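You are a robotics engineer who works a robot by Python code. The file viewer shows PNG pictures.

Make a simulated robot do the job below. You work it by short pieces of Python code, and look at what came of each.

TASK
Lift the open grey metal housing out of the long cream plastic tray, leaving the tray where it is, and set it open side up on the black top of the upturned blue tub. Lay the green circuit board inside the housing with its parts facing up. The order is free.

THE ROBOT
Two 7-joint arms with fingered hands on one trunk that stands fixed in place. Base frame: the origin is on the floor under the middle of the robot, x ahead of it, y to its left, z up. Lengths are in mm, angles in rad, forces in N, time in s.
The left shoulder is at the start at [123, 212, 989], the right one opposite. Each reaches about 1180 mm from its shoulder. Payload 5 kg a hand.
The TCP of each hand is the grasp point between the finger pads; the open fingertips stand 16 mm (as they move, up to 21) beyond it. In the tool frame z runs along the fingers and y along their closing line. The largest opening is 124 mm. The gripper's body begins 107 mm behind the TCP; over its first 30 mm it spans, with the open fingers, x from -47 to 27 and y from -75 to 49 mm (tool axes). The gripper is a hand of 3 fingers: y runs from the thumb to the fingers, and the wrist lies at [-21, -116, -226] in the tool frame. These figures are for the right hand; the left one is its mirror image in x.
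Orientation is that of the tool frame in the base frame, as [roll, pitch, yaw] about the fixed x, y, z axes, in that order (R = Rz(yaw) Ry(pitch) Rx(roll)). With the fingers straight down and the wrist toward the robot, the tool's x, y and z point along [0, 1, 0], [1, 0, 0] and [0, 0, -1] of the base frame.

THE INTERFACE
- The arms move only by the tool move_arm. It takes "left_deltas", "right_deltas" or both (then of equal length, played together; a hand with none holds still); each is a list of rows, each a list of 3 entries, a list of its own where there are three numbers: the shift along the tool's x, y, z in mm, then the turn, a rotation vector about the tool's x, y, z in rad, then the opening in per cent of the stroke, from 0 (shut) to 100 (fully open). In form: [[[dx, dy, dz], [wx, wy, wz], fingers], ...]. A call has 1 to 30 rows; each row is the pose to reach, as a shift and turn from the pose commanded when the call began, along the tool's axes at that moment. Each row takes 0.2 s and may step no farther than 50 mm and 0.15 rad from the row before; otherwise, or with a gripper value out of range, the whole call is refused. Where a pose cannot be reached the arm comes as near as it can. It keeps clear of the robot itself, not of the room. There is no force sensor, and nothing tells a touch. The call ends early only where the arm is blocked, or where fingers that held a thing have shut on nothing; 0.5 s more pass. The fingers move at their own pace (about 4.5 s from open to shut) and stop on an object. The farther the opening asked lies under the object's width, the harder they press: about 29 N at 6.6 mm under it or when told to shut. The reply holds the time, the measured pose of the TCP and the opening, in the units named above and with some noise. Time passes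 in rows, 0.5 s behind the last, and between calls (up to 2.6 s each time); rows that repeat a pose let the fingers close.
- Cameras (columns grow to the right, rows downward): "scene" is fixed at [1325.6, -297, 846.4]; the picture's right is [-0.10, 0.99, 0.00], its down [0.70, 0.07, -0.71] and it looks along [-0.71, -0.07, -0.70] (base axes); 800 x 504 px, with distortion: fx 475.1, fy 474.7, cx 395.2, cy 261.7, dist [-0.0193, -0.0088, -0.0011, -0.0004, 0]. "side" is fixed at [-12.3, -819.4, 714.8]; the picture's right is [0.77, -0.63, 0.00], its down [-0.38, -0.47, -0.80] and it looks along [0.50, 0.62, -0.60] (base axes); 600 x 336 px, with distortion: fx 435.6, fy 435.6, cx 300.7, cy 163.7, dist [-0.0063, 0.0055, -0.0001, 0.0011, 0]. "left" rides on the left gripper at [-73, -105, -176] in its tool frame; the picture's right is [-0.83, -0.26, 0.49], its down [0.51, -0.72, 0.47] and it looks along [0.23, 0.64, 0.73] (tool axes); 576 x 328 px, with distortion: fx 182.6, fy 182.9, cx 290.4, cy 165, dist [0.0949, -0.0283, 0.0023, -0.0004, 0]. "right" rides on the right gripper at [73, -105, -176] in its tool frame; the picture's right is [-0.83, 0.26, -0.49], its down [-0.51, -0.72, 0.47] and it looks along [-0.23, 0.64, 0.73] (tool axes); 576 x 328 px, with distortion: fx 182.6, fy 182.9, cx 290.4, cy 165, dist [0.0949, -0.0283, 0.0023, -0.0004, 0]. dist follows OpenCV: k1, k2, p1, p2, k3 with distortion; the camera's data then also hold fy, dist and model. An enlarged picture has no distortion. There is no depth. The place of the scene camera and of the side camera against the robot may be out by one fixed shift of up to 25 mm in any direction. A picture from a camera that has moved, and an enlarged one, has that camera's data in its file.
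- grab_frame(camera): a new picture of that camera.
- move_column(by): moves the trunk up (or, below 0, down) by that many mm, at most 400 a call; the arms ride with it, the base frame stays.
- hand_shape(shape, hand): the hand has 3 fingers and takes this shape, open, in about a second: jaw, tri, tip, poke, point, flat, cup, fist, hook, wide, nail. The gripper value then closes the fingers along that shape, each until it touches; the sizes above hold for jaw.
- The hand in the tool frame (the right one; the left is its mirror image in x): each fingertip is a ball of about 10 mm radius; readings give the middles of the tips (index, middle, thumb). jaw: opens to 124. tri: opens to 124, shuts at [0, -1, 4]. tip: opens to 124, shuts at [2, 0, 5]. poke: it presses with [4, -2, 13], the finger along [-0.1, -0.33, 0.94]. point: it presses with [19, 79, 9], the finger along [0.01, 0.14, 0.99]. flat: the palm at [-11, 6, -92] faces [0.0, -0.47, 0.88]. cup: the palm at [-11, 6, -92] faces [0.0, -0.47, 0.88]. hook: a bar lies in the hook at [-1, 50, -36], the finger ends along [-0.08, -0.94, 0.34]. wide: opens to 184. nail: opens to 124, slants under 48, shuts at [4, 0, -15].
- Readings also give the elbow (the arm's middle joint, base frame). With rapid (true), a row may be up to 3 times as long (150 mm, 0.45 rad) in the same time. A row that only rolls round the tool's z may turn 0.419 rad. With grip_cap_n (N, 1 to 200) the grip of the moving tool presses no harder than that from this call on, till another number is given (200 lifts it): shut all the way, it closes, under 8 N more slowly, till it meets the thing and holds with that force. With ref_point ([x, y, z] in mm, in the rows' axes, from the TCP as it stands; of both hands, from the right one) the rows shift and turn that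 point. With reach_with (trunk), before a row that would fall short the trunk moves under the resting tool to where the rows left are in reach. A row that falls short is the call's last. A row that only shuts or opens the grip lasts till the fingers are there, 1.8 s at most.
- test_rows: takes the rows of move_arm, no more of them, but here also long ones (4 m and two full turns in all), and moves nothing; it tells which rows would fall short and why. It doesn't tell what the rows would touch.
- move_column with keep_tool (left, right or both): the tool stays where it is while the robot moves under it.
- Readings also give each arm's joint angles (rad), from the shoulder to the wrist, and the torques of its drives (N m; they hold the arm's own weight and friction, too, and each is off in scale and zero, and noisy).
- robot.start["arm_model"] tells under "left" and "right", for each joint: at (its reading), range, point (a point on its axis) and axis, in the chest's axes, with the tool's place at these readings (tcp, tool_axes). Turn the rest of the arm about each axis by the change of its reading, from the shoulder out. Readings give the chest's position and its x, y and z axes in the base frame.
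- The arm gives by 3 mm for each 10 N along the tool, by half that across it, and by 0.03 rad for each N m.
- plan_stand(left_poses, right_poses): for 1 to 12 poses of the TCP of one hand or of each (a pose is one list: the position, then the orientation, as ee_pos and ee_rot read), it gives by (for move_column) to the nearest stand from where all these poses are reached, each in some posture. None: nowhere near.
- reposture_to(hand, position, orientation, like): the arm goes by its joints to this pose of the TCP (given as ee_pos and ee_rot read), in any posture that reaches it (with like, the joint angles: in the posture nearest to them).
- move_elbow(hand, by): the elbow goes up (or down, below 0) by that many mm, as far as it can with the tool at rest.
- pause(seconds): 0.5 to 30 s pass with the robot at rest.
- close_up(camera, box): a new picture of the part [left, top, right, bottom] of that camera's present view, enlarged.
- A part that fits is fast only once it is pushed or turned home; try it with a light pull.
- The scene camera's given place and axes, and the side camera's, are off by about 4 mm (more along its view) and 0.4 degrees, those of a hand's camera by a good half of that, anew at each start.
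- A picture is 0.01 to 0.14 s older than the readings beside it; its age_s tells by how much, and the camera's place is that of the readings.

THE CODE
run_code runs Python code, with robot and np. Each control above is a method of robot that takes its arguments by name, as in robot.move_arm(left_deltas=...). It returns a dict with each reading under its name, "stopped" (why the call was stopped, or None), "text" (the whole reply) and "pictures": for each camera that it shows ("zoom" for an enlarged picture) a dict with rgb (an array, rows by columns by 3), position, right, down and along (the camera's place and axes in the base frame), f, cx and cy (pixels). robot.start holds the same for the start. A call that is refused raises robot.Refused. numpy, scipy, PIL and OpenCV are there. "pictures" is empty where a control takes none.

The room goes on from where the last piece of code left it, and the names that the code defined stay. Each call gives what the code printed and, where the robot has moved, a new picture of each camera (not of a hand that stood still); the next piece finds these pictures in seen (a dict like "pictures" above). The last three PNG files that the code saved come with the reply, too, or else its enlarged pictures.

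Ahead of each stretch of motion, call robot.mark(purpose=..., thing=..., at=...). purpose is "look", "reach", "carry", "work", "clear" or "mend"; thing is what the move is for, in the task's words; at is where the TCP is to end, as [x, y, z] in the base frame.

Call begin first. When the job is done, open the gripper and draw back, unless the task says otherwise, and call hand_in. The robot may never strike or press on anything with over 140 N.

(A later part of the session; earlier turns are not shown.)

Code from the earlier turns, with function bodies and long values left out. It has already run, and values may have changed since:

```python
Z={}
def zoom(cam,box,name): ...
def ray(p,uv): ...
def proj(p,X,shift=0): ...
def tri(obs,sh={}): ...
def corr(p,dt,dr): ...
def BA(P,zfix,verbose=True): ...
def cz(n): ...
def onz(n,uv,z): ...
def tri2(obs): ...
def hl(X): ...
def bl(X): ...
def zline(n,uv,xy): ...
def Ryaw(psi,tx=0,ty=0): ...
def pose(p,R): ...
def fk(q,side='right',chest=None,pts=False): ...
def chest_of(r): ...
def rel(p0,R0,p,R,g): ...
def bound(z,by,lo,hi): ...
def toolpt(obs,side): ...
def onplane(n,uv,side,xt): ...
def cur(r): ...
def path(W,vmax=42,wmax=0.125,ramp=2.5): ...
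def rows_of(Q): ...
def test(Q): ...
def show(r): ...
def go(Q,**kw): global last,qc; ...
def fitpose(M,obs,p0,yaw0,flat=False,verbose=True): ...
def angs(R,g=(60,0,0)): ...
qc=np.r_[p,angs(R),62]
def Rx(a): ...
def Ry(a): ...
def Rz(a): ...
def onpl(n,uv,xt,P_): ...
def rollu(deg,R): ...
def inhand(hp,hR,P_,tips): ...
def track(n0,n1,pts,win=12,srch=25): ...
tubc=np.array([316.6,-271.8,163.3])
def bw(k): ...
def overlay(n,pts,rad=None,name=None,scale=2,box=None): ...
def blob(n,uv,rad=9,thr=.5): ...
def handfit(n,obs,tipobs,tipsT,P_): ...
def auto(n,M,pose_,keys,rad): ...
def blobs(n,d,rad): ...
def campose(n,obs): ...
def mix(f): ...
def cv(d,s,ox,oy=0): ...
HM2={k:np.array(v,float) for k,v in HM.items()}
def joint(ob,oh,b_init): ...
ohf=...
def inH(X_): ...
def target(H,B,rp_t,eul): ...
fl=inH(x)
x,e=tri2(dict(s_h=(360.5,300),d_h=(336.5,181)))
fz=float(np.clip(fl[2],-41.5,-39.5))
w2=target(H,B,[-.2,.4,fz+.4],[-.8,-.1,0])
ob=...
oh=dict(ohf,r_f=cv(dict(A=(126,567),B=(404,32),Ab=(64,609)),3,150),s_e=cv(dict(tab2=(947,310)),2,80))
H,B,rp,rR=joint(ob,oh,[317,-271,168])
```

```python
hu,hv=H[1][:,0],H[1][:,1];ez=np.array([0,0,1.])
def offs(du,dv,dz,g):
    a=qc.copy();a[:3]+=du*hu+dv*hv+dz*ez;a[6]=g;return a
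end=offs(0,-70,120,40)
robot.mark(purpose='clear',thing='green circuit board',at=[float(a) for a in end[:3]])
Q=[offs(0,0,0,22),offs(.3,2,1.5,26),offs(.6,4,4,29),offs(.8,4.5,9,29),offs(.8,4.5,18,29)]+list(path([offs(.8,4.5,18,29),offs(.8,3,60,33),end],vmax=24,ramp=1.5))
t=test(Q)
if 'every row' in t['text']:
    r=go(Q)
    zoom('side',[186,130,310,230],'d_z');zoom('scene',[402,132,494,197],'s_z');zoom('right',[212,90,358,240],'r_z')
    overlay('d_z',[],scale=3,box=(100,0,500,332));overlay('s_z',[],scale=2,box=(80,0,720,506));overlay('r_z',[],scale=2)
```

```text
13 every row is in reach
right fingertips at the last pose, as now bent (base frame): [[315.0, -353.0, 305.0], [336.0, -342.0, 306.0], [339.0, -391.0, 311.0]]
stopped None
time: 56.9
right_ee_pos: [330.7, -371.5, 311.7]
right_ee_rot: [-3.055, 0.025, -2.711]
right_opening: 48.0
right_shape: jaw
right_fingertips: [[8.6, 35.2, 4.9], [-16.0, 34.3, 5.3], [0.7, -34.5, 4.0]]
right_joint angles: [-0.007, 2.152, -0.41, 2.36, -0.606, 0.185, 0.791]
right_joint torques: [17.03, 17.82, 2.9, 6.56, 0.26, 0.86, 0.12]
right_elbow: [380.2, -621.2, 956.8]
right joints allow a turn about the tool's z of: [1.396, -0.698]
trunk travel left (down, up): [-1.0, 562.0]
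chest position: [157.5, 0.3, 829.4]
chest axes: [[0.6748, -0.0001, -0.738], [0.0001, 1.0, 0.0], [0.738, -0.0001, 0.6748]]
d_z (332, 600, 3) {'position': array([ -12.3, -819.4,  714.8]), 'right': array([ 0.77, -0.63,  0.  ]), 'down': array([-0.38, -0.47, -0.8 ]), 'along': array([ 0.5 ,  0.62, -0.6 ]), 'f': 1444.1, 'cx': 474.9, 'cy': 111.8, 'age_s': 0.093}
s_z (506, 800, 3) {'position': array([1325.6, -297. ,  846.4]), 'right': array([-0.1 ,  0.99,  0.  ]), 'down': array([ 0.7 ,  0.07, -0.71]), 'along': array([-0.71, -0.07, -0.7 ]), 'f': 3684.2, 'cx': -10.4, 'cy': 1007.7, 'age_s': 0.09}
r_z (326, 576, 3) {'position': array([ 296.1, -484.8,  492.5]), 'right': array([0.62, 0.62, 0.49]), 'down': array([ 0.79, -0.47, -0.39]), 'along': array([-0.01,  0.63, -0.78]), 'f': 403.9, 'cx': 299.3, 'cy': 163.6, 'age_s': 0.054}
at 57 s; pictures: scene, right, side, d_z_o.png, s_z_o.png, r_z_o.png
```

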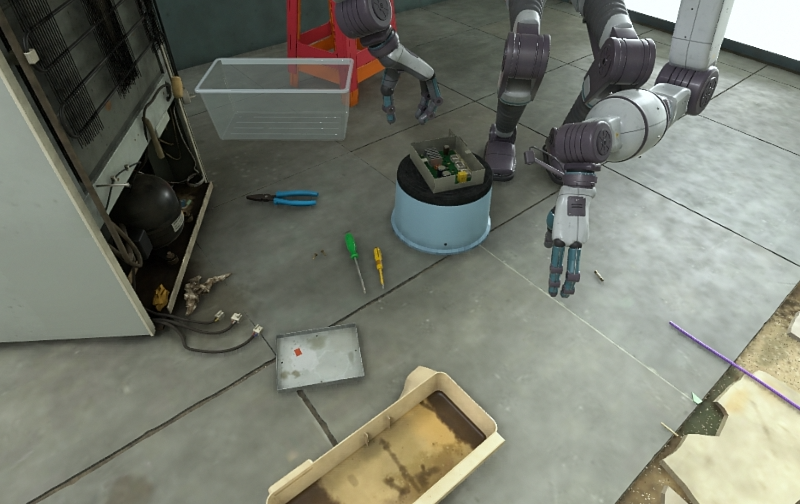

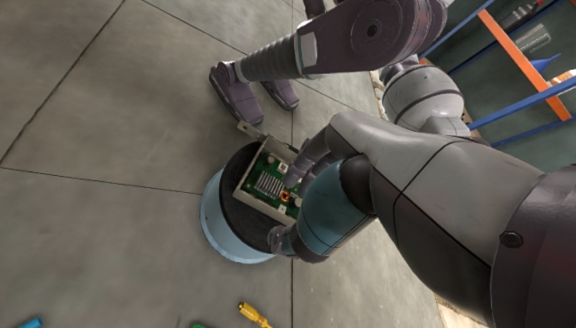

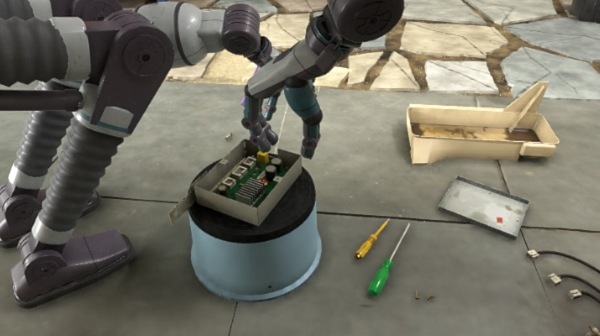

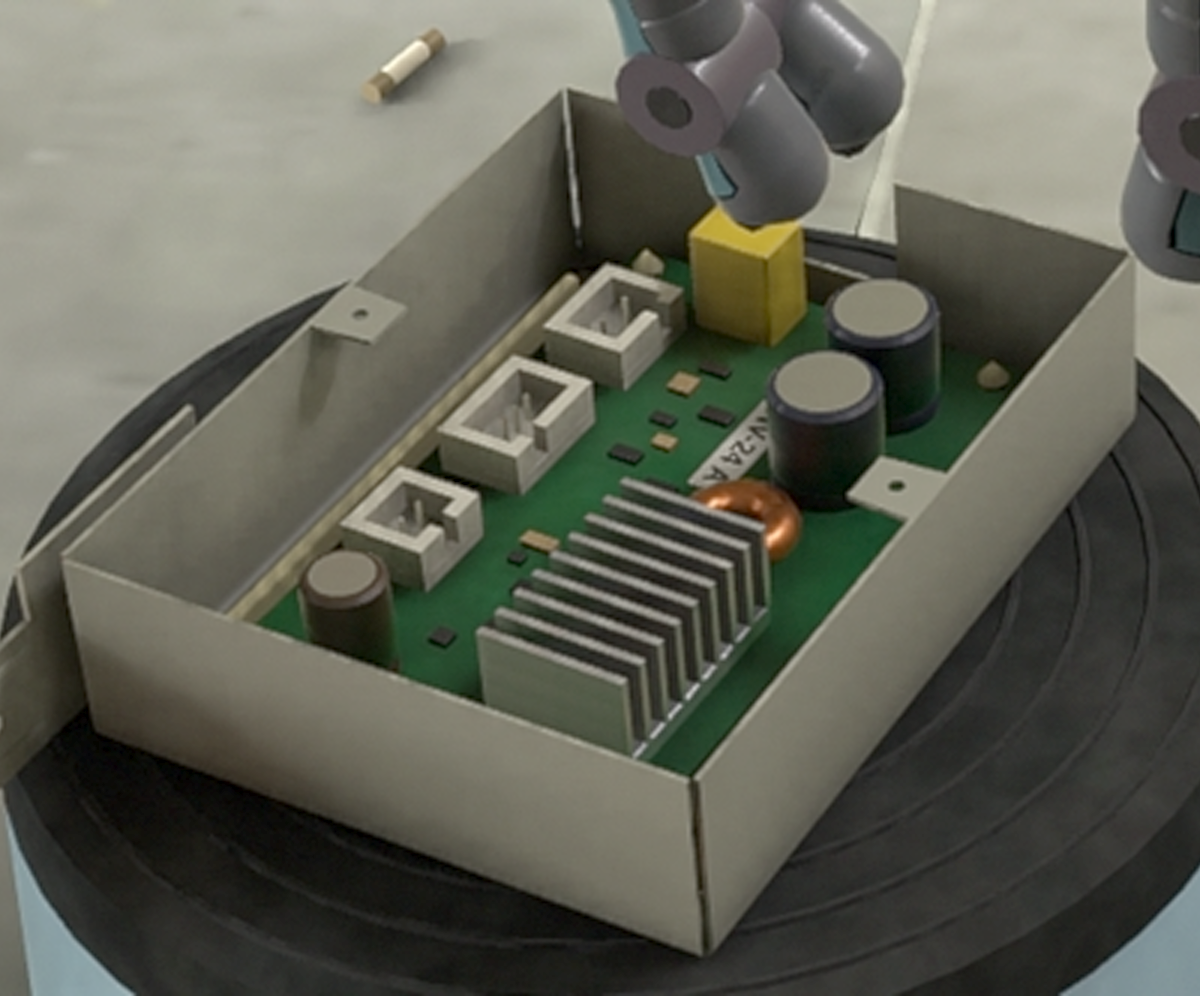

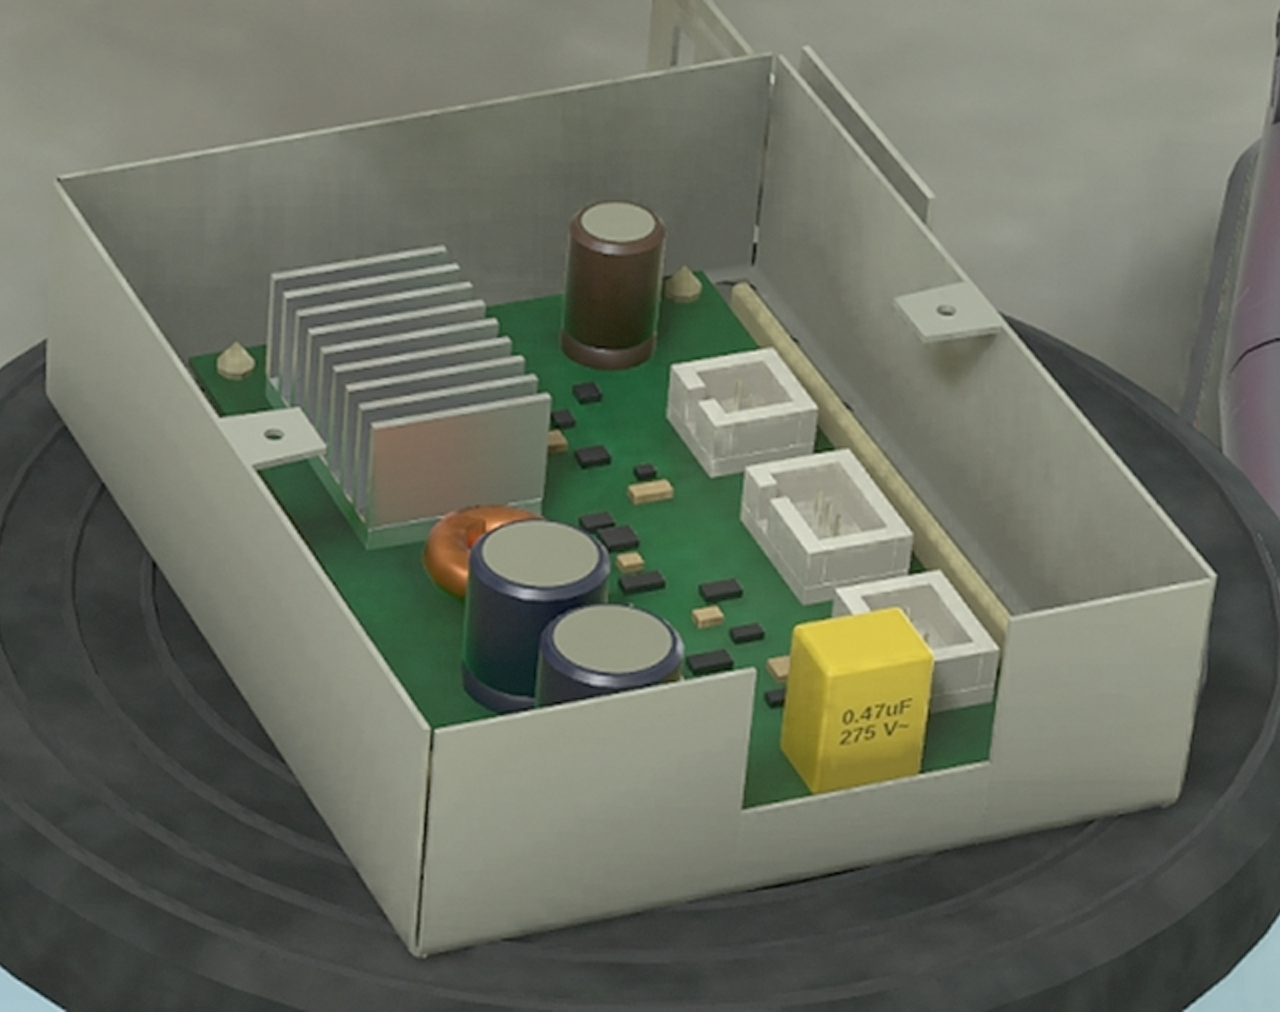

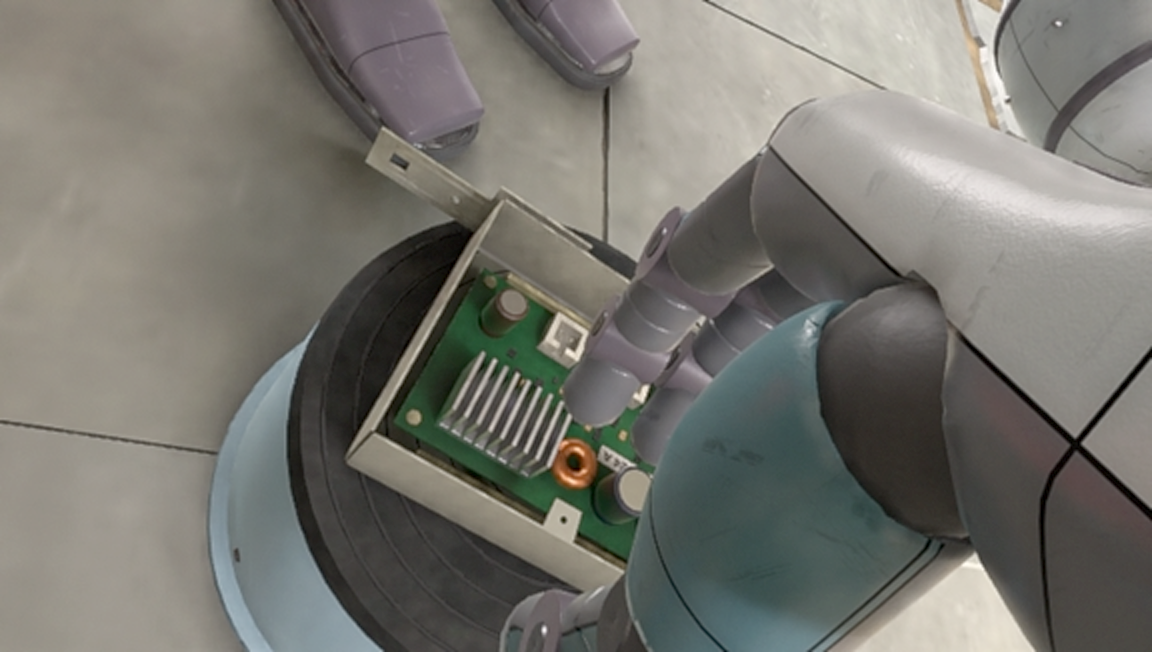

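```python
ob=dict(d_z=cv(dict(cap3=(342,574),cap1=(882,309),cap2=(825,382),hs1=(628,679),hs2=(478,630),hs3=(625,478),hs4=(767,523)),3,100),
 s_z=cv(dict(cap1=(612,639),cap2=(539,554),cap3=(618,222),hs4=(372,425),hs3=(550,396),hs2=(445,246),hs1=(271,275),k1=(189,357),k2=(703,271)),2,80))
H,B,rp,rR=joint(ob,ohf,[317,-271,168])
Z['s_end']=seen['scene'];Z['d_end']=seen['side']
print('scene: tray,tray,lid,screwdrivers,pliers,tub,box,fuse');print(track('s_0','s_end',[(497,437),(425,373),(298,352),(352,246),(379,258),(285,198),(444,243),(212,88),(599,275)],win=7,srch=8))
print('side tray');print(track('d_0','d_end',[(545,87),(417,158),(553,150)],win=7,srch=8))
print('farthest housing corner from the tub centre',max(np.linalg.norm((H[0]+H[1]@HM2[k])[:2]-tubc[:2]) for k in 'ABCD'))
```

```text
H [ 317.72 -270.99  206.38] [ 0.03  0.08 24.47] rms mm 0.295025211015234 max 0.9526897548172993 [-0. -0.  0.]
board in housing [  2.77   0.69 -38.28] [-0.17 -0.01 -1.22]
k1 [-73.5  -43.98 -32.35]
k2 [-71.52  48.6  -32.63]
k3 [ 77.07 -47.19 -32.33]
k4 [ 79.04  45.39 -32.6 ]
scene: tray,tray,lid,screwdrivers,pliers,tub,box,fuse
[[ 0.4  -0.6   0.99]
 [ 0.6  -0.4   0.98]
 [ 0.    0.    1.  ]
 [ 0.   -0.2   0.99]
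 [ 0.    0.    1.  ]
 [ 0.    0.    1.  ]
 [ 0.    0.    1.  ]
 [-0.2   0.    1.  ]
 [ 0.    0.    0.99]]
side tray
[[-0.4  -0.4   0.91]
 [ 0.    0.2   0.97]
 [-0.6  -0.2   0.99]]
farthest housing corner from the tub centre 105.48172481073526
at 57 s; pictures: none, as the robot has not moved
```

Request:
hand_in()

```text
Handed in.
```

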